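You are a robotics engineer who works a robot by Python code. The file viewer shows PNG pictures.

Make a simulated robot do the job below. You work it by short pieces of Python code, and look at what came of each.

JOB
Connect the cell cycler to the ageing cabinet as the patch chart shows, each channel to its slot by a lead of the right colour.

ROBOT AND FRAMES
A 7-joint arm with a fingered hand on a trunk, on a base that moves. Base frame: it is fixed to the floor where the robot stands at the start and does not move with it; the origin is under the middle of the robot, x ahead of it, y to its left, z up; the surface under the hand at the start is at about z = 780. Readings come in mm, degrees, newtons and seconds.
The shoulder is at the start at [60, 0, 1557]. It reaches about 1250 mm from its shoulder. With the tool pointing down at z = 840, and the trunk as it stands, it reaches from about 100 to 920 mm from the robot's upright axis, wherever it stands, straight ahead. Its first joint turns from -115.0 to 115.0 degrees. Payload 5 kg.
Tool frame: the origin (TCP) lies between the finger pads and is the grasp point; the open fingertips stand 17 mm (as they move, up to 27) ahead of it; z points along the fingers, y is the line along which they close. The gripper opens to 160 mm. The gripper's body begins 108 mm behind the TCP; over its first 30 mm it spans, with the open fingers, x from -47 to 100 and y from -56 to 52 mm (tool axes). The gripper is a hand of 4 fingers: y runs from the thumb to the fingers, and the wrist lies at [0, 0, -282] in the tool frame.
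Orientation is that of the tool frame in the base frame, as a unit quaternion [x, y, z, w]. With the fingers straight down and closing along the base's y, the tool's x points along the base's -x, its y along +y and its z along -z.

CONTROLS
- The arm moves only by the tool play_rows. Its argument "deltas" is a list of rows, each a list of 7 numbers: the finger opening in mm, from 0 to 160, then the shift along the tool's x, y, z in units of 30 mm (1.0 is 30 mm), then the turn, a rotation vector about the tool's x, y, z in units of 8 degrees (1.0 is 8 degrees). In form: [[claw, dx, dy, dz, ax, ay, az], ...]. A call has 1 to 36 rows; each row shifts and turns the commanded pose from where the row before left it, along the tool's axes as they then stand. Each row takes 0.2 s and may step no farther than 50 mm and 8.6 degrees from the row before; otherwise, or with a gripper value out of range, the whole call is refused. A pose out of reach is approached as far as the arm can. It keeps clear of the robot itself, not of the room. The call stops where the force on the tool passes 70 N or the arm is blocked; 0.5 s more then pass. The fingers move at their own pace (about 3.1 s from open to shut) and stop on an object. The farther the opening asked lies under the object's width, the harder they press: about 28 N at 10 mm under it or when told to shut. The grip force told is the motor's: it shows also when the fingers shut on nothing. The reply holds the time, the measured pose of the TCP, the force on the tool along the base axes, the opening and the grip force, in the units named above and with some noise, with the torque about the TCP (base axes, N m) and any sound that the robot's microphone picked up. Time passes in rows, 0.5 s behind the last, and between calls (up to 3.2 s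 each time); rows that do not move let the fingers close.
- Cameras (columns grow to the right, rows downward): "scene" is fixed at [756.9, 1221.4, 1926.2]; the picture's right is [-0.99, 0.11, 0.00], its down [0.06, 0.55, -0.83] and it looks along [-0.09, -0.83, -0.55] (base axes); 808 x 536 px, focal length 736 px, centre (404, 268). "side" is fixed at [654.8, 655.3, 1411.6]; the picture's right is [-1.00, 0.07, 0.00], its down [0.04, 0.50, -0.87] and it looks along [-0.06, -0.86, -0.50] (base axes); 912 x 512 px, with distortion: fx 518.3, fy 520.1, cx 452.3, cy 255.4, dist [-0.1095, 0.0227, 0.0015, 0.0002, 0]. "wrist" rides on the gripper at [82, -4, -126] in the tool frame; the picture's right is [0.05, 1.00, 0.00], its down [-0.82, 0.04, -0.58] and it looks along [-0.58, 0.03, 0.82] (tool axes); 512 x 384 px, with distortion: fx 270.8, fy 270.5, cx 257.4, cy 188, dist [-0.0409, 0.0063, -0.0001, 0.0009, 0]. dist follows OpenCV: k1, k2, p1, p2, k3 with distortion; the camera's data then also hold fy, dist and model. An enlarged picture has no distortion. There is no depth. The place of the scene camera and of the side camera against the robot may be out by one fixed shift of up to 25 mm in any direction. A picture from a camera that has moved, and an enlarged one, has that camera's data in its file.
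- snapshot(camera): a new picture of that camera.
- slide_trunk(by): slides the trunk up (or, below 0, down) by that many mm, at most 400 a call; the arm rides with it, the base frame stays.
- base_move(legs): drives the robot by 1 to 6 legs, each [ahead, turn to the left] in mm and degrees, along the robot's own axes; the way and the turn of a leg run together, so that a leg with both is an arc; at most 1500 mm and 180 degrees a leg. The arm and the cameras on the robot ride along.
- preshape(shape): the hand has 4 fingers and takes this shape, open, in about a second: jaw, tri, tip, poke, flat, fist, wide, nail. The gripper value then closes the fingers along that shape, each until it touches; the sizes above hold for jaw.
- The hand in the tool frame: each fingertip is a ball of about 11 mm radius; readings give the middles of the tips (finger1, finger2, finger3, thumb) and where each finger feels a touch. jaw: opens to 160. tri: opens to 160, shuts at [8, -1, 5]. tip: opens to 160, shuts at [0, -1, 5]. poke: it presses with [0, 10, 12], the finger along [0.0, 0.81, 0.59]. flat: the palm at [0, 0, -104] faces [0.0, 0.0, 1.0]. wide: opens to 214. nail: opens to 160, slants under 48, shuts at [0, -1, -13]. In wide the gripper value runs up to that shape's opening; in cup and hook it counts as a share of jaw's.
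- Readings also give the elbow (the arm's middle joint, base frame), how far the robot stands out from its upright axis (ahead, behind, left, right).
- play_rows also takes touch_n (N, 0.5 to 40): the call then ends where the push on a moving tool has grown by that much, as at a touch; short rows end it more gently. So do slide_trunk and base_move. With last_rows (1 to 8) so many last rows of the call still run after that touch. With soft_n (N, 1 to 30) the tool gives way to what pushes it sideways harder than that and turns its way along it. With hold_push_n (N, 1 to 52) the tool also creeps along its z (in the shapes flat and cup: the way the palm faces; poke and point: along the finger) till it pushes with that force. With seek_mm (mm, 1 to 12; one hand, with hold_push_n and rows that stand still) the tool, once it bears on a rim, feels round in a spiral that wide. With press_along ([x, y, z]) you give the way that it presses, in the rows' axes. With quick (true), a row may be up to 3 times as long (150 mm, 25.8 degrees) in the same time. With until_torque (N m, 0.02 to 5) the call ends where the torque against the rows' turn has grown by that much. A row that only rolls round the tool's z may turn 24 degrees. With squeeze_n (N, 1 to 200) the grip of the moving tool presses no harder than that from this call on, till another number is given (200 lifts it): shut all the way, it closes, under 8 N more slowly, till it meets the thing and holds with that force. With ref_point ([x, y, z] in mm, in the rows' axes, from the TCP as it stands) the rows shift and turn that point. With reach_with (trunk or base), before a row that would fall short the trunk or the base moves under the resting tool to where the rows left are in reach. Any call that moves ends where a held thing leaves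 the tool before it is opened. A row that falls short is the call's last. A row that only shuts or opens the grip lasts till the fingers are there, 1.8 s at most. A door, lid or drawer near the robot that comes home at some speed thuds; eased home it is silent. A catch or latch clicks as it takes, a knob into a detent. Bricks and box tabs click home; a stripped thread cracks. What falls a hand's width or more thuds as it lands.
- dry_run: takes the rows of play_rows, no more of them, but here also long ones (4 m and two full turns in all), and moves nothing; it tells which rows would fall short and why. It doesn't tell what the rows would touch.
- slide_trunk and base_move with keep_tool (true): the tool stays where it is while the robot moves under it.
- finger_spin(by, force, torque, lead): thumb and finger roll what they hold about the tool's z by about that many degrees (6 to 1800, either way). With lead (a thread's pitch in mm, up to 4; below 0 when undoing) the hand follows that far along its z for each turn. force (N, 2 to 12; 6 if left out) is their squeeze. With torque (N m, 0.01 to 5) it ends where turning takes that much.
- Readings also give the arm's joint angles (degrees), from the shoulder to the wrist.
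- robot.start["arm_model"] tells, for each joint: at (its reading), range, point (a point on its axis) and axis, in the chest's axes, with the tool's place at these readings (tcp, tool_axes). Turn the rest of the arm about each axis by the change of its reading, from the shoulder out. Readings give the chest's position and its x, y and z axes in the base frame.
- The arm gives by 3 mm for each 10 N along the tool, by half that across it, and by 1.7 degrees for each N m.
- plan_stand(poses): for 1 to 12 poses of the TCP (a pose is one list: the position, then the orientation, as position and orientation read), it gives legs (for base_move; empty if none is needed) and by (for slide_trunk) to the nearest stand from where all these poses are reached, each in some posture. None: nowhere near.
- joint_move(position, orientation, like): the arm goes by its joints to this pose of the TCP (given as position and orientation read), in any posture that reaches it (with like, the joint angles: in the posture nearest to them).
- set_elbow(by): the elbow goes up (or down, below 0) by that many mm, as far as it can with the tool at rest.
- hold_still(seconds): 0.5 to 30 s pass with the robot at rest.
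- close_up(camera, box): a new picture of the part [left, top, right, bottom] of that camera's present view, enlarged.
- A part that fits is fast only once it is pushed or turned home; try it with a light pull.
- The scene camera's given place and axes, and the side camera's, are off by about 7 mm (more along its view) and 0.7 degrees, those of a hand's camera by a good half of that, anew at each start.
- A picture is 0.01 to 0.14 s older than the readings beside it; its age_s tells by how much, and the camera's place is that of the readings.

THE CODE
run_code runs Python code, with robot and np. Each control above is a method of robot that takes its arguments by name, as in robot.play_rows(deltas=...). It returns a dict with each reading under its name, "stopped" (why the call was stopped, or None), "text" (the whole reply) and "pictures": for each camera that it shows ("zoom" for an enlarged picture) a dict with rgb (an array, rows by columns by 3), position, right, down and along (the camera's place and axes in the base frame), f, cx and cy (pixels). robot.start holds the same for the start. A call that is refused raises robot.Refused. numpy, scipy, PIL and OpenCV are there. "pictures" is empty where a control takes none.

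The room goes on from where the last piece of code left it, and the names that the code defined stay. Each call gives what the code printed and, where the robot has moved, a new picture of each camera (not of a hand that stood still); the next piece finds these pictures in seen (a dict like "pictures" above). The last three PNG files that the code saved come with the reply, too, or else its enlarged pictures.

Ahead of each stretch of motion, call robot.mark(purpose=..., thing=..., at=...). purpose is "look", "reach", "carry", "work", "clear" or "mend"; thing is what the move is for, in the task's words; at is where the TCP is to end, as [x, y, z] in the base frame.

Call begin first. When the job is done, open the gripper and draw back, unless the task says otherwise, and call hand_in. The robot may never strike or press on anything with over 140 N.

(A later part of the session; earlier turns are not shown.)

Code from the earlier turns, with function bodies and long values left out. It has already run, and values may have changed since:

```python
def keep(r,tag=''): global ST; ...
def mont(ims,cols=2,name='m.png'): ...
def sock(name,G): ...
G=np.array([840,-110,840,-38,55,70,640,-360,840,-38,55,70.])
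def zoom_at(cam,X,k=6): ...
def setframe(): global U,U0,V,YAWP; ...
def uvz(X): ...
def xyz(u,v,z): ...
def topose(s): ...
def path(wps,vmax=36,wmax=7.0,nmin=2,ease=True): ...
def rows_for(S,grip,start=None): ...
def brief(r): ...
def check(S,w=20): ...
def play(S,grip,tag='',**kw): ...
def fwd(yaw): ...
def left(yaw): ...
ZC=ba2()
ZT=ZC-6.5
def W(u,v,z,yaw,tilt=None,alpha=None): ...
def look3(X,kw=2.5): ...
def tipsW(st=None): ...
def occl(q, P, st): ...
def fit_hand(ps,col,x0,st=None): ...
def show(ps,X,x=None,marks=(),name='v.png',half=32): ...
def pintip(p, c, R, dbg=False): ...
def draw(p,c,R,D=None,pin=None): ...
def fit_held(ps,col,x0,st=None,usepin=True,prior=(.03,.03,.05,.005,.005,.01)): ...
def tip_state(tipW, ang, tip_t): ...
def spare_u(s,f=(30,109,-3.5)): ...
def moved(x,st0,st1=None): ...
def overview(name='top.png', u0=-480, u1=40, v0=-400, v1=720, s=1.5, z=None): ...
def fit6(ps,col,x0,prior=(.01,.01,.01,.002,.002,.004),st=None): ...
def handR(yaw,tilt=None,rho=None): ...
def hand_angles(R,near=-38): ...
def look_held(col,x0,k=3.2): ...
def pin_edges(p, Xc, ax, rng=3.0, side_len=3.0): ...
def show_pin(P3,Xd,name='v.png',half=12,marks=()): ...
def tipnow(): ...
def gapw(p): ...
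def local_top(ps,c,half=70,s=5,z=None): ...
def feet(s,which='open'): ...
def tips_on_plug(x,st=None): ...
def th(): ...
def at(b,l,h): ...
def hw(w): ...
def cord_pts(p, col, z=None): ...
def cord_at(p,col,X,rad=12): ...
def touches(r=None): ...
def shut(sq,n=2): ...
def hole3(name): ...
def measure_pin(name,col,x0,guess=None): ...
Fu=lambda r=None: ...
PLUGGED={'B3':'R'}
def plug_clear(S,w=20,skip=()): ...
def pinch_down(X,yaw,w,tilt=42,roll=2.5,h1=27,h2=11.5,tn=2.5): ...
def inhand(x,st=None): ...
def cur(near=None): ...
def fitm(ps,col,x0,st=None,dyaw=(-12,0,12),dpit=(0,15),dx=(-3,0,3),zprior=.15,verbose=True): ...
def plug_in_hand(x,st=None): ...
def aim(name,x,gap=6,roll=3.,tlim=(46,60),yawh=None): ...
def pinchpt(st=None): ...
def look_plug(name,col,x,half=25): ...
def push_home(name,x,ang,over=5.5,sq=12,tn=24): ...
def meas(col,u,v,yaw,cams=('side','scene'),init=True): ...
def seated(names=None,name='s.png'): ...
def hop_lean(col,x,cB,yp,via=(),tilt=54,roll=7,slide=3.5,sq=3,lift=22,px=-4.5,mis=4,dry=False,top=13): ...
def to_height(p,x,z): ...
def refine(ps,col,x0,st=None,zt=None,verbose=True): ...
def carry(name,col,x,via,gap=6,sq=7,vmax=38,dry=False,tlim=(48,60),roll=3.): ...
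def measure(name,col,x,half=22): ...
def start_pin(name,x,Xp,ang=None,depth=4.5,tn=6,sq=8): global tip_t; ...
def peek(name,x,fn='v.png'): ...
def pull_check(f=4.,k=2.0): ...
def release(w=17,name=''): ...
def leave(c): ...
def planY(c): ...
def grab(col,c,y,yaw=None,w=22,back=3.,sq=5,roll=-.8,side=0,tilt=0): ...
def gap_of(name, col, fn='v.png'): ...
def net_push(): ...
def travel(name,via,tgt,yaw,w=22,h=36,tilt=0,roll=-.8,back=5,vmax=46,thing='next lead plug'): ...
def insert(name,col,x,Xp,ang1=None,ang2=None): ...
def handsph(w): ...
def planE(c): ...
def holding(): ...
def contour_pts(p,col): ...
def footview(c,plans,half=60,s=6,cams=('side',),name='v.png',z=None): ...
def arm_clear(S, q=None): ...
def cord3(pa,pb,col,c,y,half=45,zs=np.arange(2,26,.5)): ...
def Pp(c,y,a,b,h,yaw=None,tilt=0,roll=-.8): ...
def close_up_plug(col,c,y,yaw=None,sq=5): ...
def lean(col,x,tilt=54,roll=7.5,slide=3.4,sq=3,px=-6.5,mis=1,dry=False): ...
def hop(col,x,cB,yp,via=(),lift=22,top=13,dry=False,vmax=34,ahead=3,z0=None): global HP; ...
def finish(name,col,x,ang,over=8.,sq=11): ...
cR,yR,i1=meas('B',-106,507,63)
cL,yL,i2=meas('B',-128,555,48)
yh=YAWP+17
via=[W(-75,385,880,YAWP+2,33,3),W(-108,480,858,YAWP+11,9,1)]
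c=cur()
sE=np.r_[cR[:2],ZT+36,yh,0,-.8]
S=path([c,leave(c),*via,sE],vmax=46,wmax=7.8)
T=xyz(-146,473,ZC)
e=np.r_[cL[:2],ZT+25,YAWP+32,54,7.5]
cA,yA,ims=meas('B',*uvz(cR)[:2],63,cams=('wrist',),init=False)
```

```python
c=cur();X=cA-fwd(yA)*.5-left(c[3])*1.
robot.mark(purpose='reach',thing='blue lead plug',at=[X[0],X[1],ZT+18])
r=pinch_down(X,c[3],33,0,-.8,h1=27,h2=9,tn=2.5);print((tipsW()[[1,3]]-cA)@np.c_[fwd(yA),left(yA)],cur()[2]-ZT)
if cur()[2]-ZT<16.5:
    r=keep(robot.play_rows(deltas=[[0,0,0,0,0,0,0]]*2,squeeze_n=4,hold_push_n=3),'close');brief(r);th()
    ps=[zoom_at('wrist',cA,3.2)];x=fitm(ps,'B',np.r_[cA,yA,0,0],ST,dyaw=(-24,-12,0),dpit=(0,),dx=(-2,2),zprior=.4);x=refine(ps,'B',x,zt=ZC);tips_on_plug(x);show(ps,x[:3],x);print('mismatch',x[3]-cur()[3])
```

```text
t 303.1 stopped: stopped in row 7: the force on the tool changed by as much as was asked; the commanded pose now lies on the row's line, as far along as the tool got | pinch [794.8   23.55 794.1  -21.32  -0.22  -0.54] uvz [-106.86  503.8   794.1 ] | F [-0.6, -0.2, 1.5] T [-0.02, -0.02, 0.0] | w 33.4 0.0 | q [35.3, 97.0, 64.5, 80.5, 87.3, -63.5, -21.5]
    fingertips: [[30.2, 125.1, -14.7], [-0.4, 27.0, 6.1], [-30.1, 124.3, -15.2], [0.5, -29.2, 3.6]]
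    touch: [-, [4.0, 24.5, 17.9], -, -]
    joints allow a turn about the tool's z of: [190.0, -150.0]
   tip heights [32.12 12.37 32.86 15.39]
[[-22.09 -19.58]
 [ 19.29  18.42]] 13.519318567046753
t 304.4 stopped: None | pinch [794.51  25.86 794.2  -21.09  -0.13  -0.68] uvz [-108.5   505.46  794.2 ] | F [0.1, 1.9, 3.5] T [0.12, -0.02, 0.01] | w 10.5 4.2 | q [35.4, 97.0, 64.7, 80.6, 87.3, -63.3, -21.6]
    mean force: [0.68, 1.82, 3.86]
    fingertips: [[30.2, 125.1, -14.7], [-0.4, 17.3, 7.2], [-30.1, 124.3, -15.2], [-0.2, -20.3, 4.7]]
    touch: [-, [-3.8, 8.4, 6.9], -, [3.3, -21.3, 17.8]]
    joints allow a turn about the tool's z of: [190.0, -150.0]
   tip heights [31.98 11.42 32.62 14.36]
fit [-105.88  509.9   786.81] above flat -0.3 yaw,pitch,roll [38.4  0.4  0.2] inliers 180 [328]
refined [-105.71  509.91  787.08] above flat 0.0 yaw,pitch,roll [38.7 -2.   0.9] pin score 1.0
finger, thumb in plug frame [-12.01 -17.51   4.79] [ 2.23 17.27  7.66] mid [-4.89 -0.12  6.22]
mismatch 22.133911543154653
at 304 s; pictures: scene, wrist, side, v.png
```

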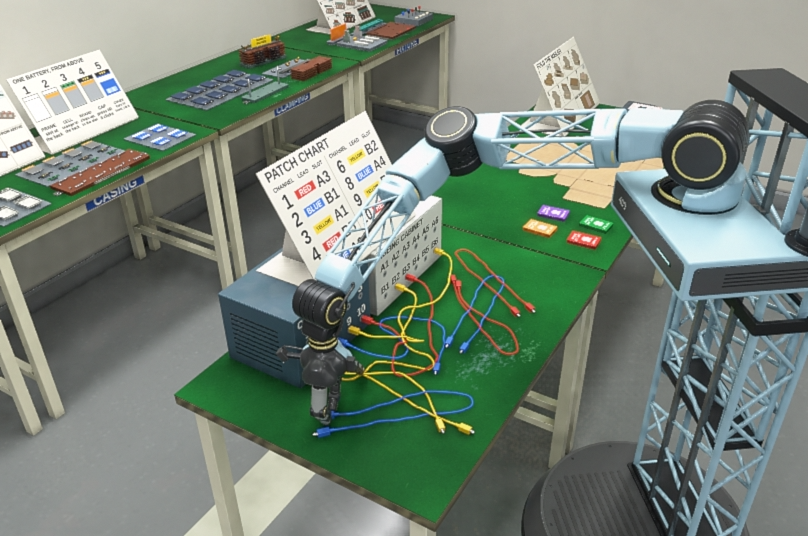

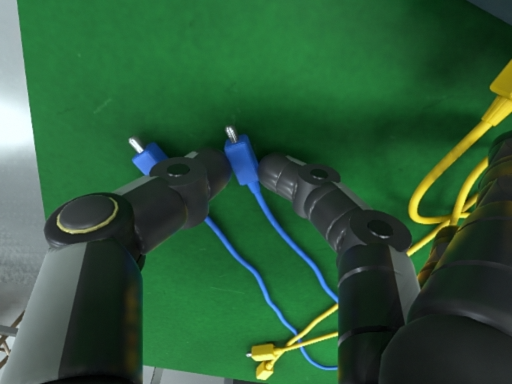

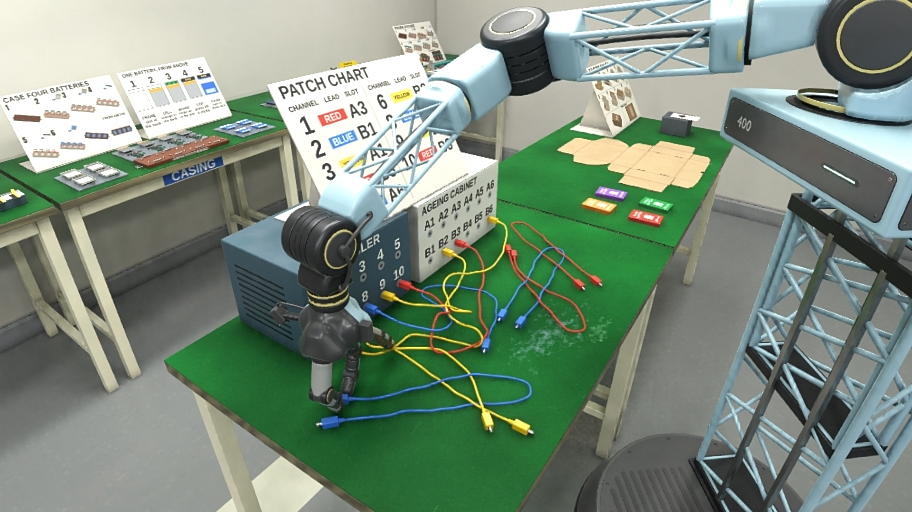

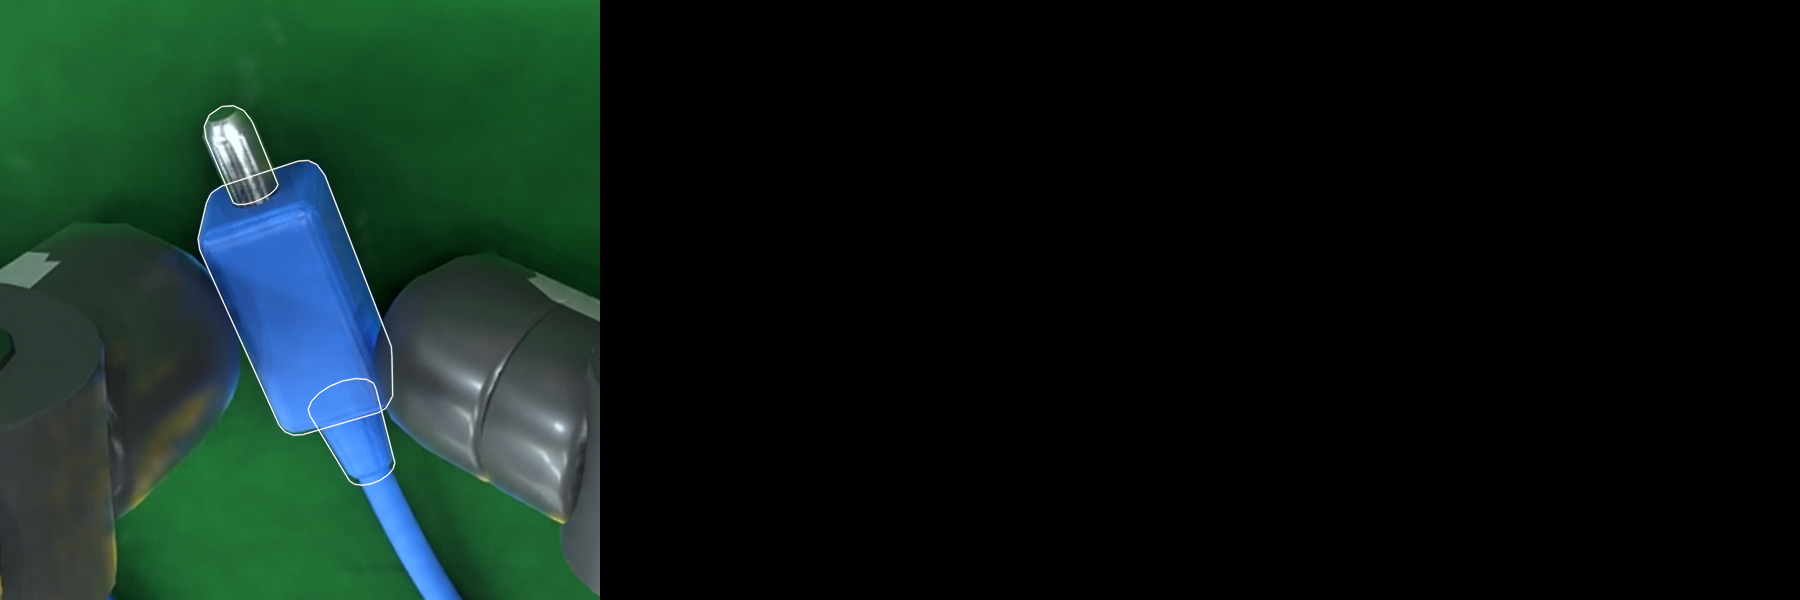

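```python
c=cur();st0=ST;s=c.copy();s[:3]+=-U*16+V*4+np.array([0,0,1.8]);s[3]+=2
robot.mark(purpose='carry',thing='blue lead plug',at=topose(s)[0].tolist())
r=play(np.array([c+(s-c)*f for f in (.15,.55,1,1)]),0,'slide',squeeze_n=5);th();print(holding(),uvz(tipsW()))
x=moved(x,st0);x[2]=ZC
ps=[zoom_at('wrist',x[:3],3.2)];x=fitm(ps,'B',x,ST,dyaw=(-16,-8,0),dpit=(0,),dx=(-2,2),zprior=.4);x=refine(ps,'B',x,zt=ZC+.5);tips_on_plug(x);show(ps,x[:3],x);print('mismatch',x[3]-cur()[3])
cB,yB,i2=meas('B',*uvz(cL)[:2],49,init=False);mont(i2,2,'m.png')
```

```text
t 305.6 stopped: None | pinch [785.71  37.05 793.6  -19.23  -0.1   -0.56] uvz [-122.3   508.95  793.6 ] | F [-1.3, -0.7, 0.6] T [0.0, 0.03, 0.02] | w 12.2 4.9 | q [35.1, 96.6, 64.1, 82.6, 86.4, -63.1, -20.9]
    fingertips: [[29.8, 102.8, 1.5], [0.9, 15.5, 4.4], [-30.4, 100.6, 1.5], [-0.2, -18.1, 3.5]]
    touch: [-, [-1.5, 7.5, 4.7], -, [2.0, -9.1, 6.6]]
    joints allow a turn about the tool's z of: [190.0, -150.0]
   tip heights [15.66 13.66 15.78 14.9 ]
True [[ -61.57  420.77  796.24]
 [-116.55  494.52  794.25]
 [-119.39  403.87  796.36]
 [-128.19  526.04  795.48]]
fit [-122.74  510.72  788.06] above flat 1.0 yaw,pitch,roll [29.7  0.1  1. ] inliers 150 [265]
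refined [-123.    510.6   787.58] above flat 0.5 yaw,pitch,roll [29.7 -1.4  1.8] pin score 1.0
finger, thumb in plug frame [ -2.53 -16.95   7.13] [ 2.94 16.23  7.47] mid [ 0.2  -0.36  7.3 ]
mismatch 11.31331283093322
plug [810.02  76.67 787.08] 11.2 res 0.09 uvz [-127.23  555.17  787.08]
   rel yaw 48.8
at 306 s; pictures: scene, wrist, side, v.png, m.png
```

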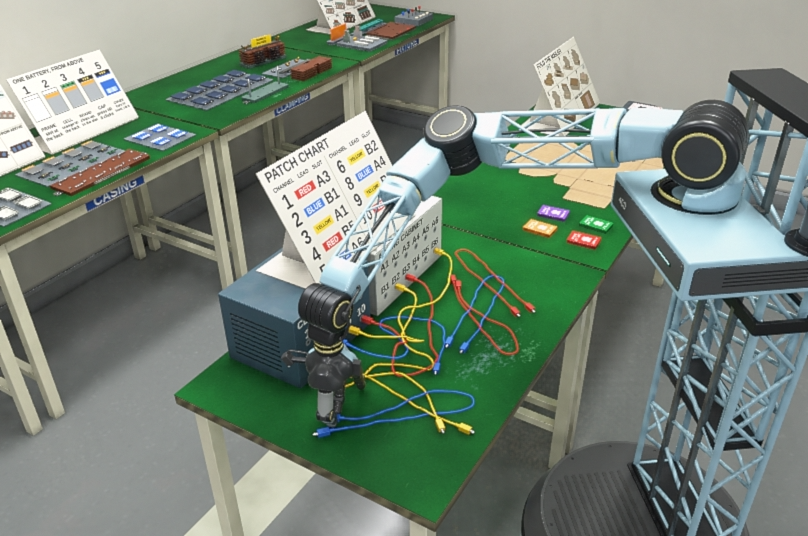

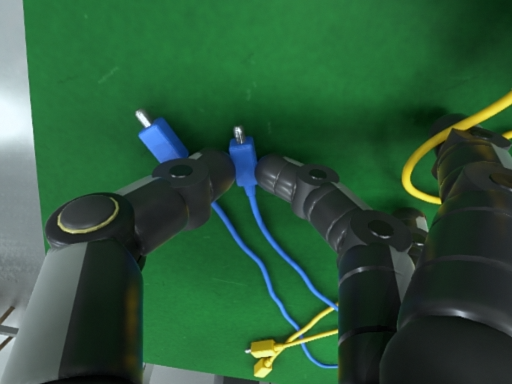

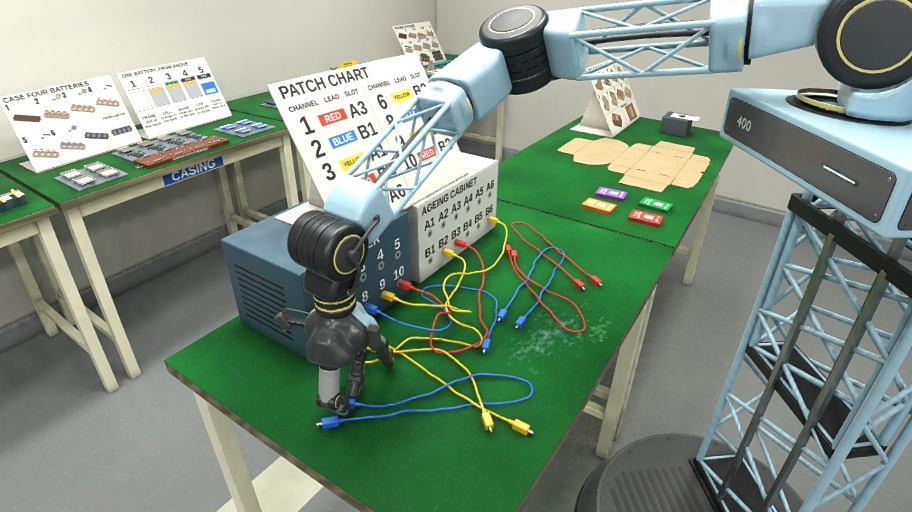

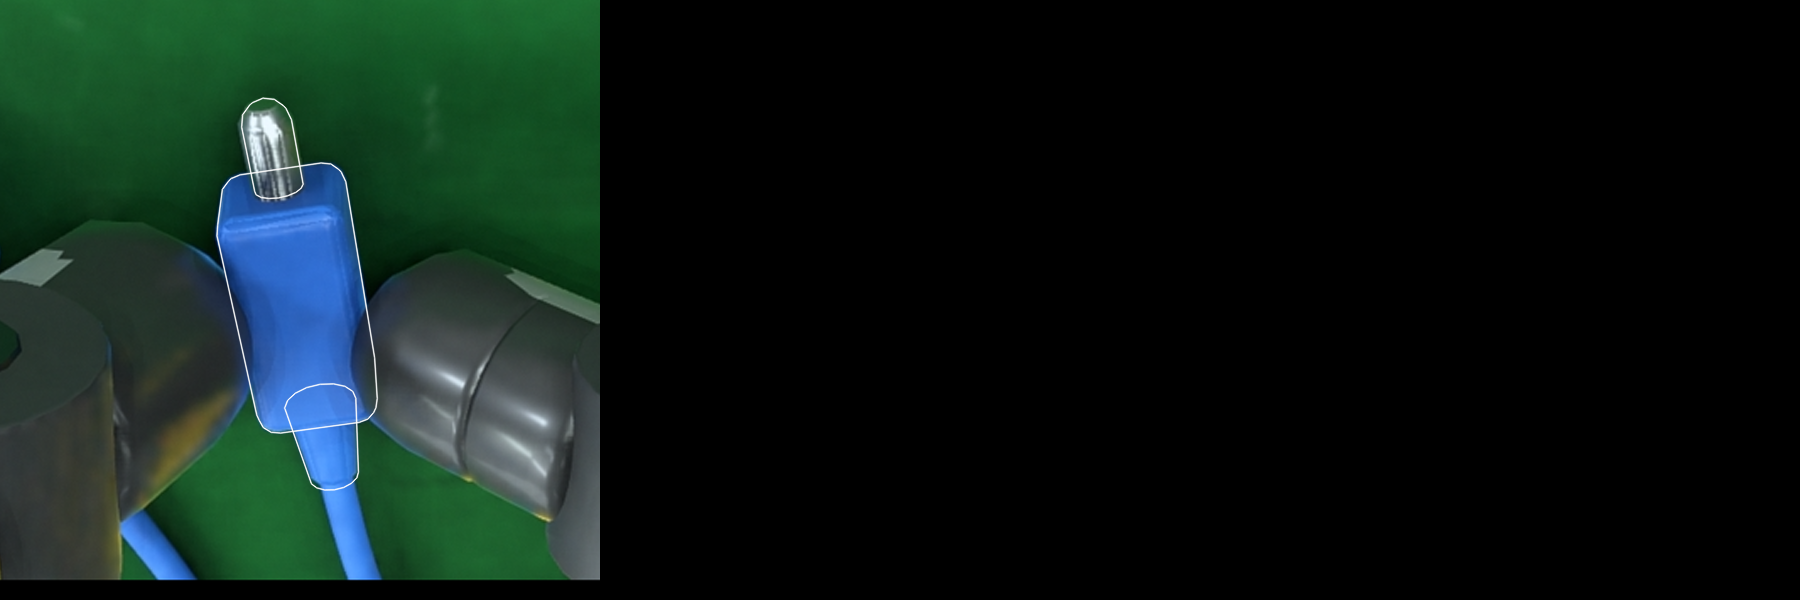

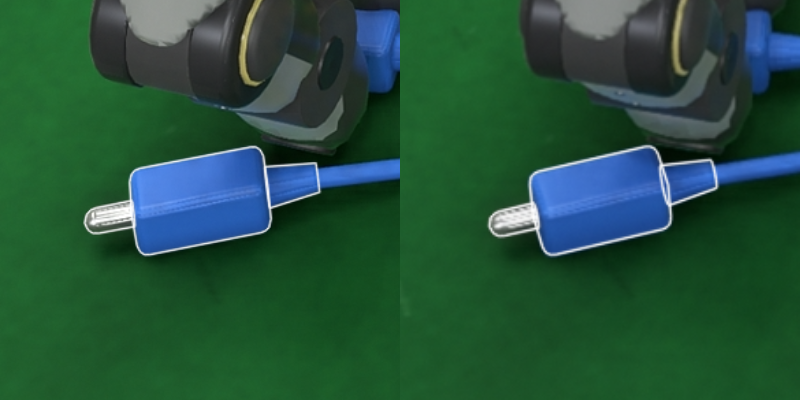

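```python
x[5]=0;x[4]=0;c=cur();yp=YAWP+37
v1=c.copy();v1[:3]+=-U*3+V*2+np.array([0,0,29]);v1[5]=2
v2=c.copy();v2[:3]+=-U*3+V*28+np.array([0,0,33]);v2[3]+=5;v2[5]=2
x=hop('B',x,cB,yp,via=[v1,v2],ahead=4,vmax=22)
```

```text
rows 6 clear [ 39.63 145.67   7.48] plugged 16.0
t 307.2 stopped: None | pinch [813.63  74.48 807.3  -11.71   0.37   0.19] uvz [-123.03  555.63  807.3 ] | F [-0.8, 0.3, 0.1] T [0.03, 0.0, 0.01] | w 12.1 4.9 | q [29.7, 96.2, 65.2, 77.5, 88.6, -64.6, -28.8]
    fingertips: [[29.6, 100.9, 1.9], [0.9, 15.5, 4.4], [-29.4, 100.1, 1.5], [-0.2, -18.1, 3.5]]
    touch: [-, [-2.6, 7.1, 5.1], -, [1.7, -7.3, 3.9]]
    joints allow a turn about the tool's z of: [200.0, -140.0]
   tip heights [30.55 27.58 30.57 28.36]
refined [-123.9   556.6   800.28] above flat 13.2 yaw,pitch,roll [38.2  4.2  2. ] pin score 1.0
finger, thumb in plug frame [ -1.75 -16.33   8.61] [ 4.35 16.73  7.77] mid [1.3  0.2  8.19]
off the support (along, left) [-0.5 -0.4] z err 0.4
at 307 s; pictures: scene, wrist, side, v.png
```

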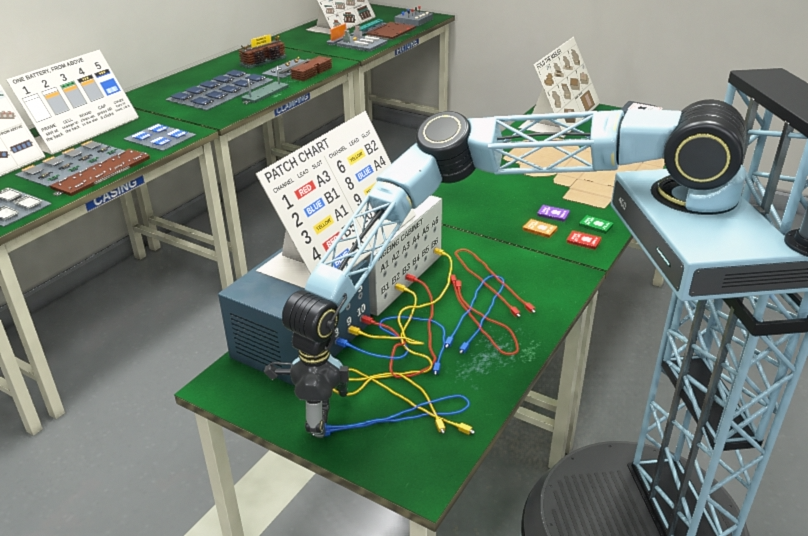

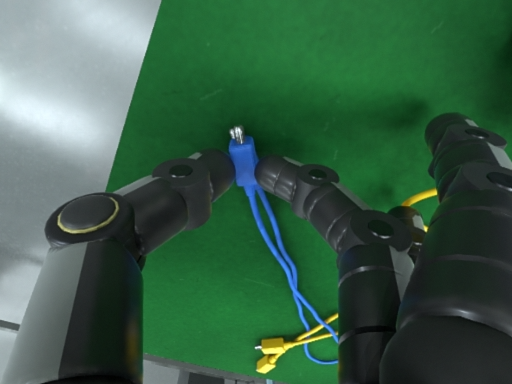

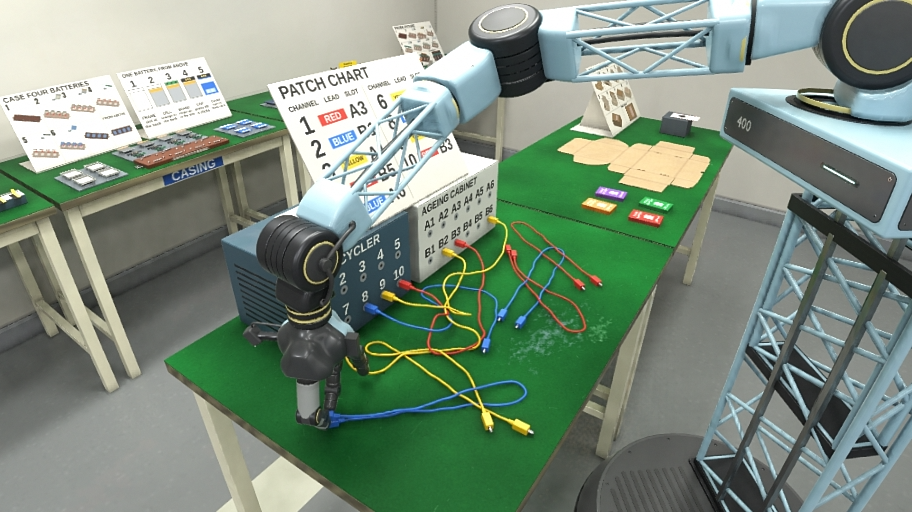

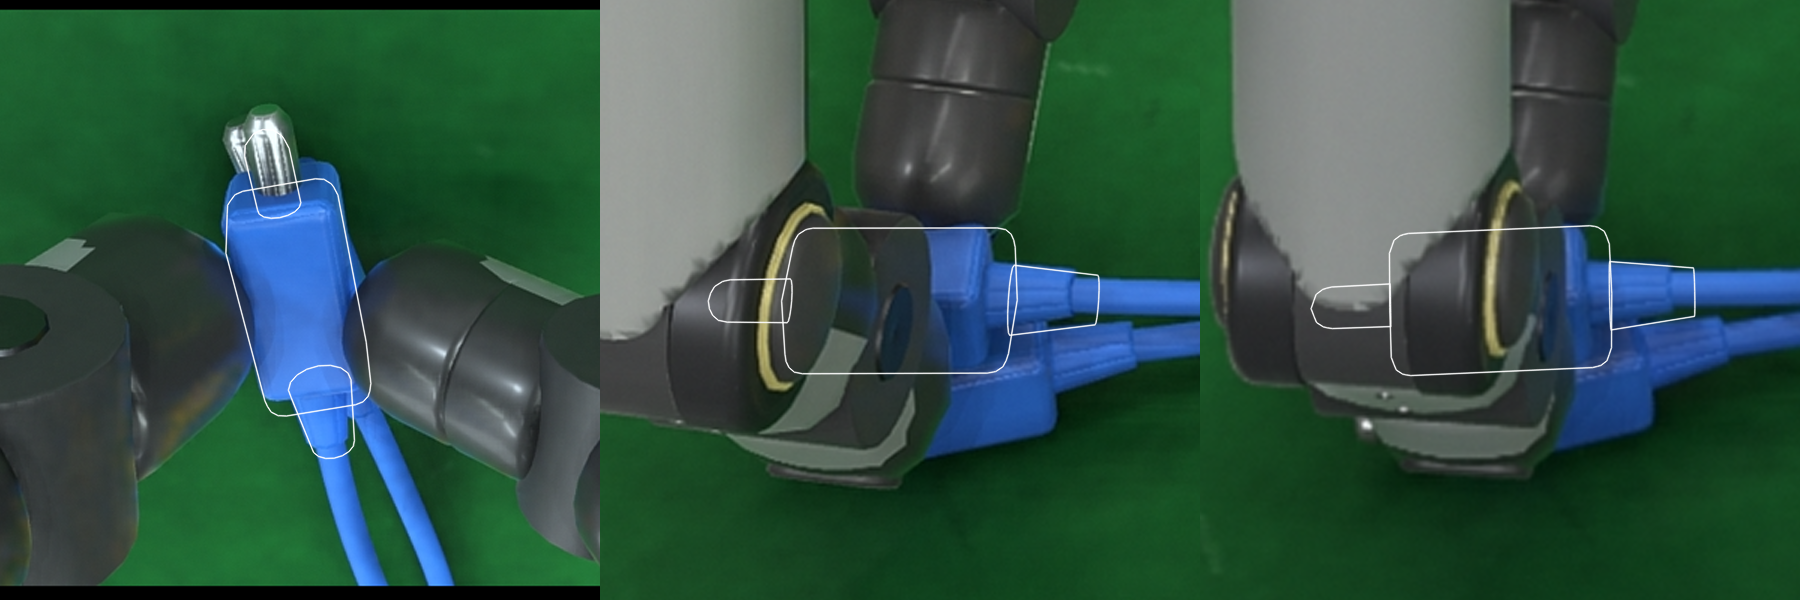

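```python
x[:3]+=fwd(x[3])*3.1;x[4:]=0
x=lean('B',x,px=-6.5,mis=2,roll=7.5,slide=3.5)
```

```text
clear [ 40.41 183.22   2.47] plugged 40.0
t 309.1 stopped: None | pinch [807.27  74.41 803.14  -1.26  53.57   7.33] uvz [-128.03  551.71  803.14] | F [0.9, 0.1, 0.9] T [-0.04, -0.02, 0.0] | w 10.4 2.8 | q [34.2, 98.7, 48.6, 104.6, 6.8, -68.1, 20.8]
    fingertips: [[30.0, 108.8, -3.2], [0.7, 13.9, 4.8], [-30.4, 110.0, -3.7], [0.4, -17.3, 3.5]]
    touch: [-, [0.2, 7.2, 4.8], -, [-0.8, -5.9, 5.2]]
    joints allow a turn about the tool's z of: [20.0, -300.0]
   tip heights [65.33 25.12 17.57 21.67]
holding True
refined [-127.77  553.69  800.28] above flat 13.2 yaw,pitch,roll [39.9 -1.2 -0.7] pin score 0.97
finger, thumb in plug frame [ -2.34 -15.08   5.2 ] [-1.56 15.98  2.12] mid [-1.95  0.45  3.66]
mismatch 3.6
at 309 s; pictures: scene, wrist, side, v.png
```

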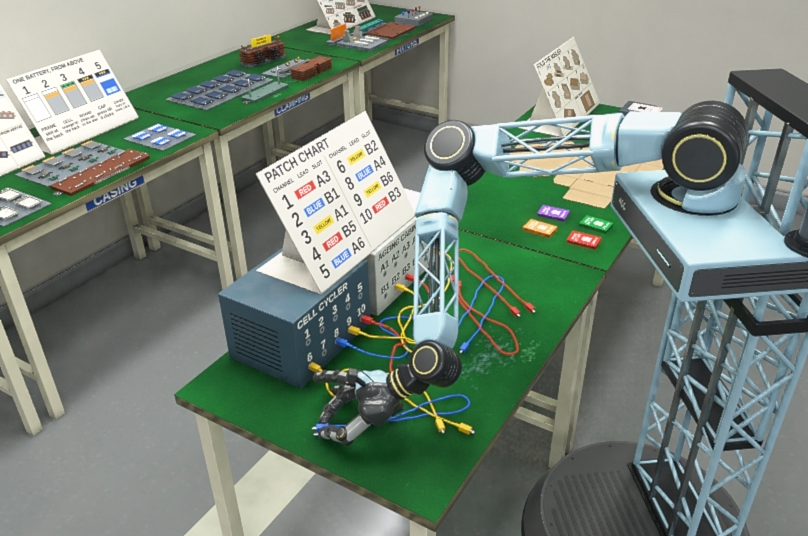

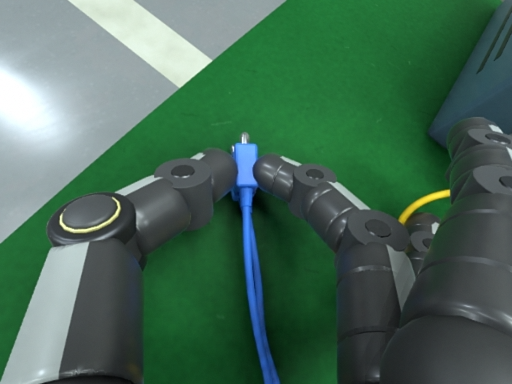

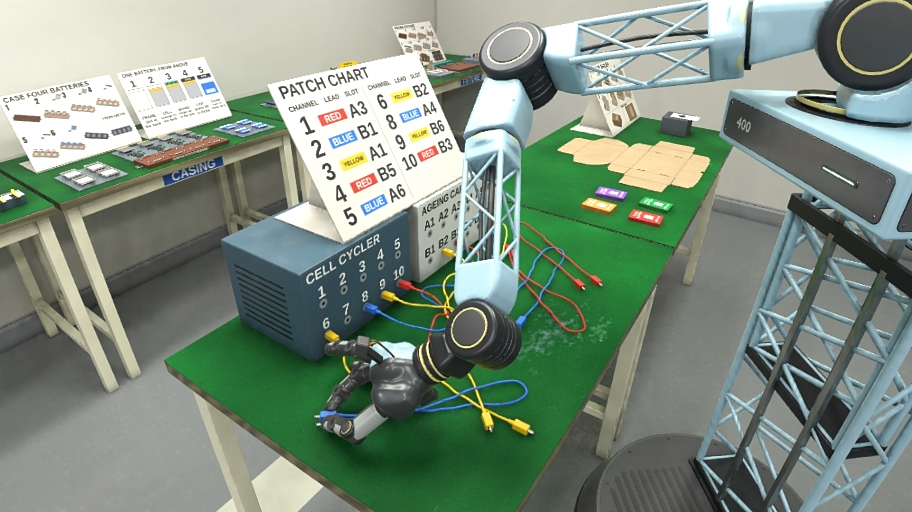

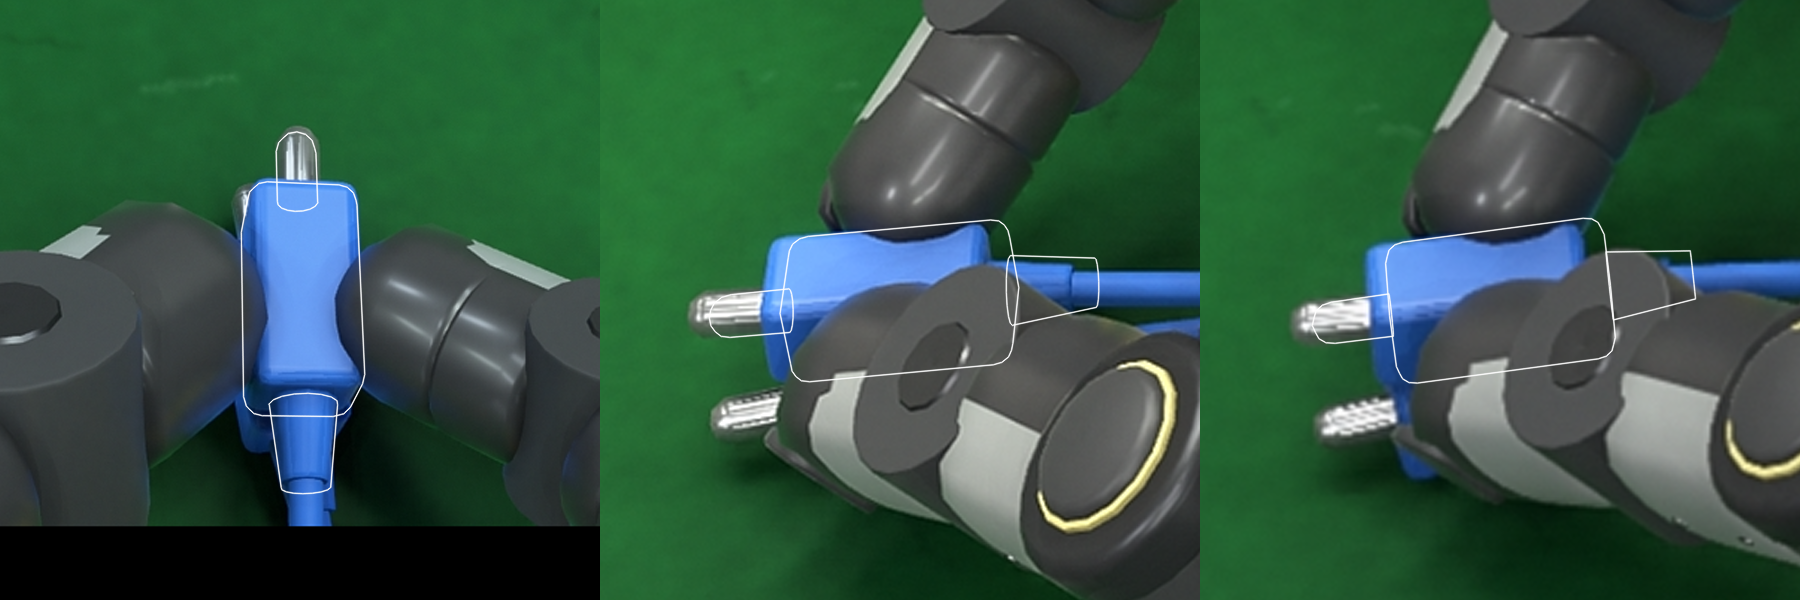

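```python
x[:3]+=fwd(x[3])*2.3;x[4:]=[0,0]
via=[W(-135,505,855,YAWP+27,54,9),W(-135,330,880,YAWP+8,54,15),W(-100,150,870,YAWP-3,53,21)]
S=carry('B1','B',x,via,gap=6.5,roll=22,dry=True)
e=S[-1].copy();e[:3]+=U*16;e[3]=YAWP-6
def cord_clear(S,w,names,L=90):
    H=handsph(w);O=[]
    for n in names:
        X=sock(n,G)
        O+=[np.r_[X-U*d,8] for d in (7,13,20)]+[np.r_[X-U*32,4]]+[np.r_[X-U*d-[0,0,(d-36)**2/160],2] for d in range(40,L,6)]
    O=np.array(O);m=[]
    for s in S:
        p,R=topose(s);P=H[:,:3]@R.T+p
        m.append((np.linalg.norm(P[:,None]-O[None,:,:3],axis=2)-H[:,3:4]-O[None,:,3]).min())
    return np.round(m,0)
print(cord_clear(list(S[-5:])+[e],20,['B2','B3','10']),cord_clear([e],22,['B2','B3','10']))
p,R=topose(e);print(uvz(p+np.array([[30,95,4],[-30,94.5,3.8],[-30,124,-15]])@R.T))
```

```text
aim: tilt 54.5 hand yaw -4.3 plug yaw -0.5 pitch -0.0 pinch [-32.8 108.2 825.5]
17 [17.49 77.12 20.09] plugged 21.0
[61. 58. 38. 23. 16. 14.] [14.]
[[ -8.7   28.24 884.39]
 [-45.37  14.21 839.02]
 [-63.03  -7.33 860.19]]
at 309 s; pictures: scene, wrist, side
```

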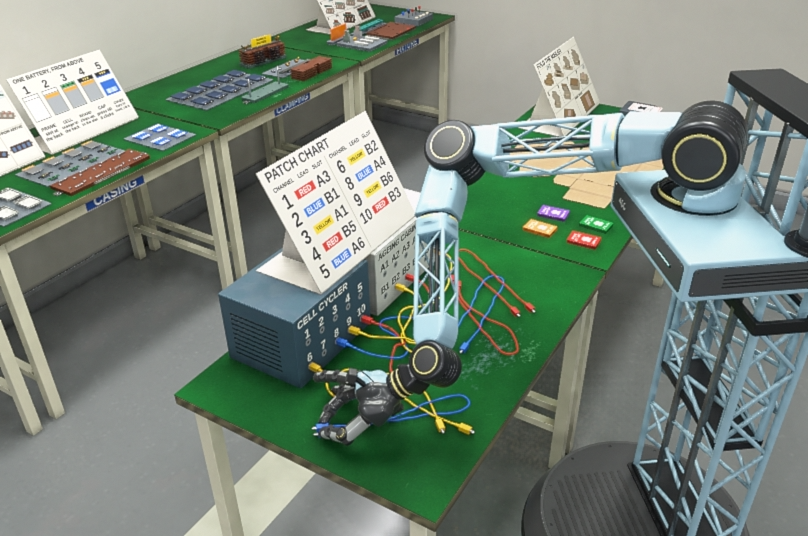

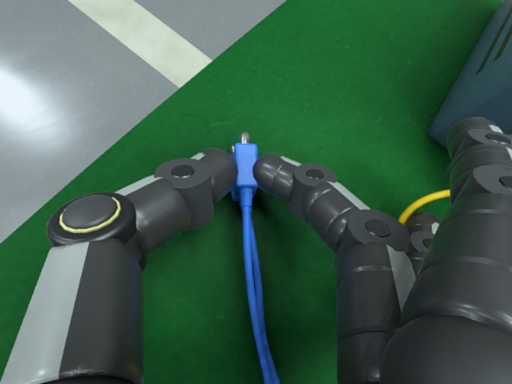

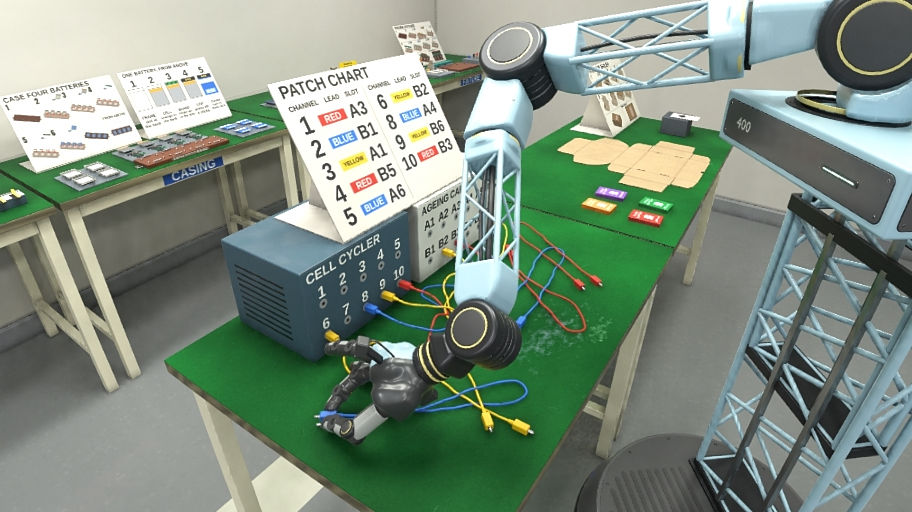

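```python
via=[W(-133,535,848,YAWP+31,54,9),W(-135,330,882,YAWP+8,54,15),W(-100,150,870,YAWP-3,53,21)]
x,Xp=carry('B1','B',x,via,gap=6.5,roll=22)
```

```text
aim: tilt 54.5 hand yaw -4.3 plug yaw -0.5 pitch -0.0 pinch [-32.8 108.2 825.5]
17 [17.49 77.12 20.23] plugged 21.0
t 313.1 stopped: None | pinch [ 611.58 -334.09  824.12  -42.46   54.81   21.93] uvz [-33.68 108.68 824.12] | F [1.1, 0.4, 0.0] T [0.01, 0.06, -0.01] | w 10.2 6.7 | q [59.5, 92.3, 38.4, 115.4, 16.5, -89.9, 28.4]
    fingertips: [[29.6, 94.3, 4.4], [-0.7, 12.4, 4.8], [-30.6, 95.1, 4.3], [0.1, -15.4, 2.9]]
    touch: [-, [-1.0, 5.9, 4.3], -, [0.6, -6.8, 4.1]]
    joints allow a turn about the tool's z of: [60.0, -330.0]
holding True F uvz [0.63 0.99 0.  ]
pin centre - hole [-10.78  -2.06  -0.94] yaw,pitch [-3.8 -4.4] dt -2.0 each [-1.8 -2.2] [49. 51.] [144, 148] view off [-0.3  0.2 -0.2]
finger, thumb in plug frame [ -4.38 -11.91   2.3 ] [-4.34 15.89  0.25] mid [-4.36  1.99  1.28]
at 313 s; pictures: scene, wrist, side, v.png
```

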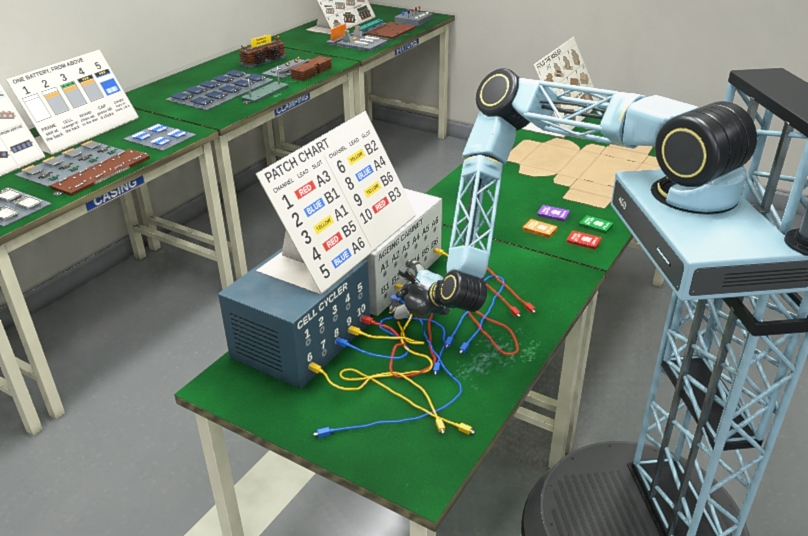

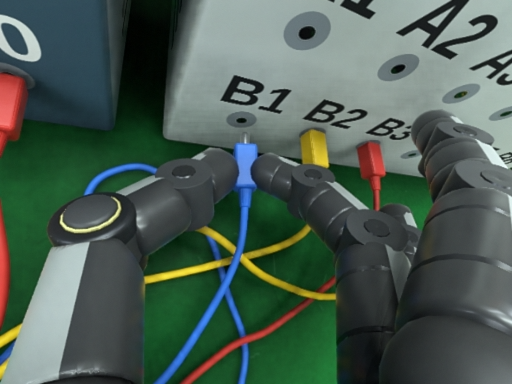

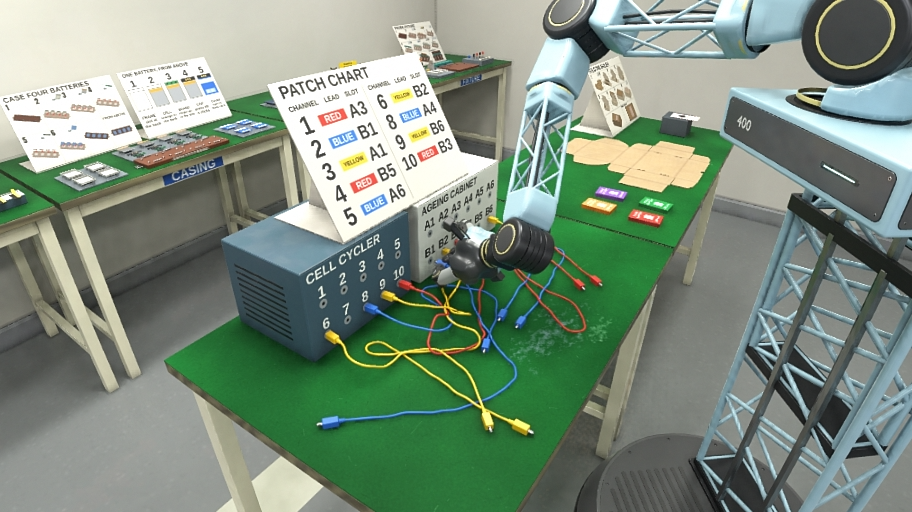

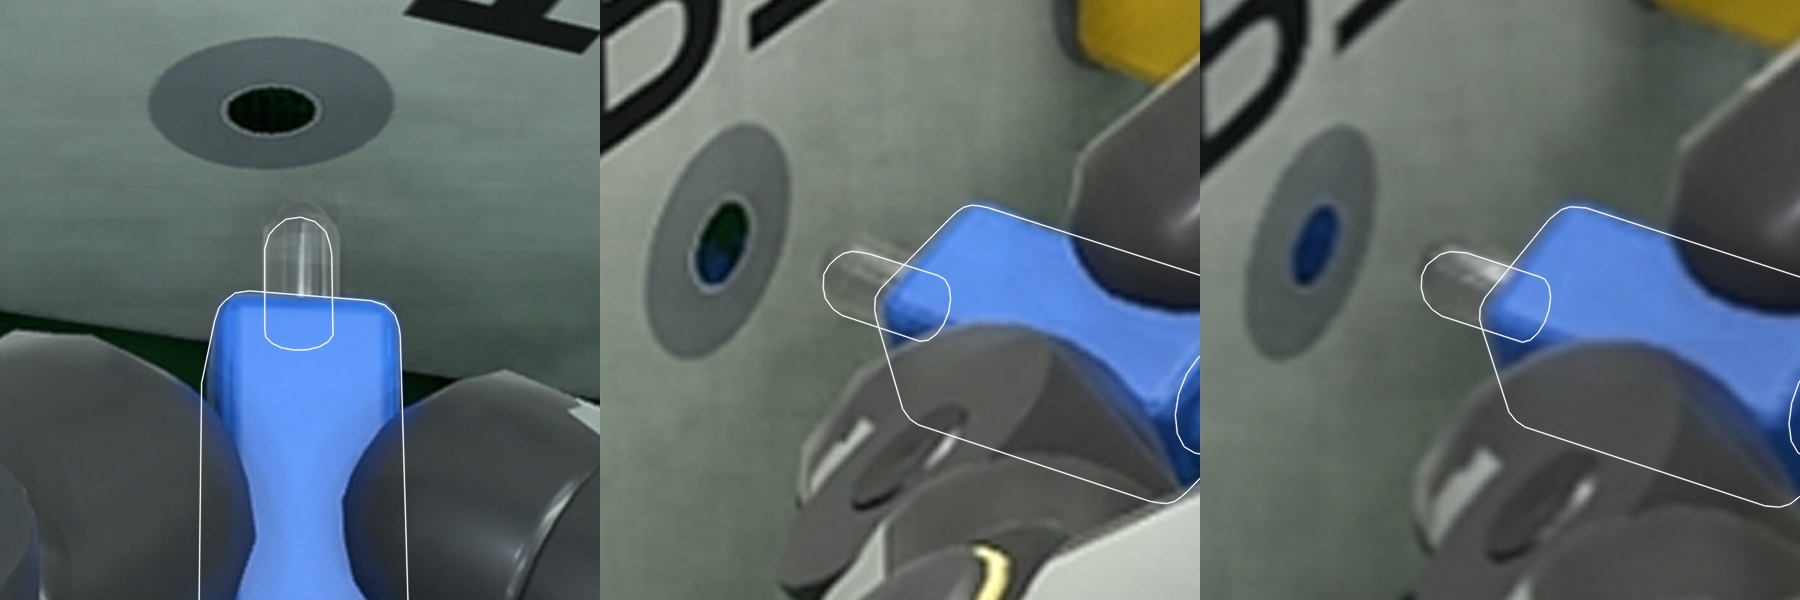

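```python
Xp=Xp+np.array([0,0,.85])-V*.2;x[4]=-1.5;x[5]=20
x,ok=insert('B1','B',x,Xp,[YAWP-4.5,55,22],[YAWP-5,55,22]);print(ok,PLUGGED,uvz(pinchpt()))
```

```text
t 313.7 stopped: None | pinch [ 617.   -336.08  823.92  -42.07   54.8    21.96] uvz [-28.17 110.42 823.92] | F [0.2, 0.1, 0.1] T [0.04, 0.02, -0.01] | w 10.2 7.2 | q [59.3, 92.1, 38.4, 114.9, 16.5, -89.2, 28.1]
    fingertips: [[29.6, 94.3, 4.4], [-0.7, 12.4, 4.8], [-30.6, 95.1, 4.3], [0.1, -15.4, 2.9]]
    touch: [-, [-0.6, 5.1, 4.2], -, [0.0, -7.3, 4.1]]
    joints allow a turn about the tool's z of: [60.0, -320.0]
tip-hole [-2.66 -0.52 -0.36]
t 315.1 stopped: None | pinch [ 621.   -337.48  824.32  -42.07   54.8    21.96] uvz [-24.15 111.75 824.32] | F [-2.7, 2.7, 0.8] T [-0.01, 0.03, -0.01] | w 9.0 7.8 | q [59.2, 91.9, 38.6, 114.4, 16.8, -88.6, 27.8]
    fingertips: [[29.6, 94.3, 4.4], [-0.7, 12.4, 4.8], [-30.6, 95.1, 4.3], [0.0, -14.9, 3.0]]
    touch: [-, [0.6, 7.0, 3.5], -, [-0.5, -6.3, 3.6]]
    joints allow a turn about the tool's z of: [60.0, -320.0]
F uvz [-3.79  0.49  0.8 ] tip-hole (rigid) [1.37 0.81 0.04] spare u -2.9
pin not in as expected
False {'B3': 'R', '10': 'R', 'B2': 'Y', '6': 'Y', 'B6': 'Y', '9': 'Y', '8': 'B'} [-25.3  113.18 824.28]
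at 315 s; pictures: scene, wrist, side, v.png
```

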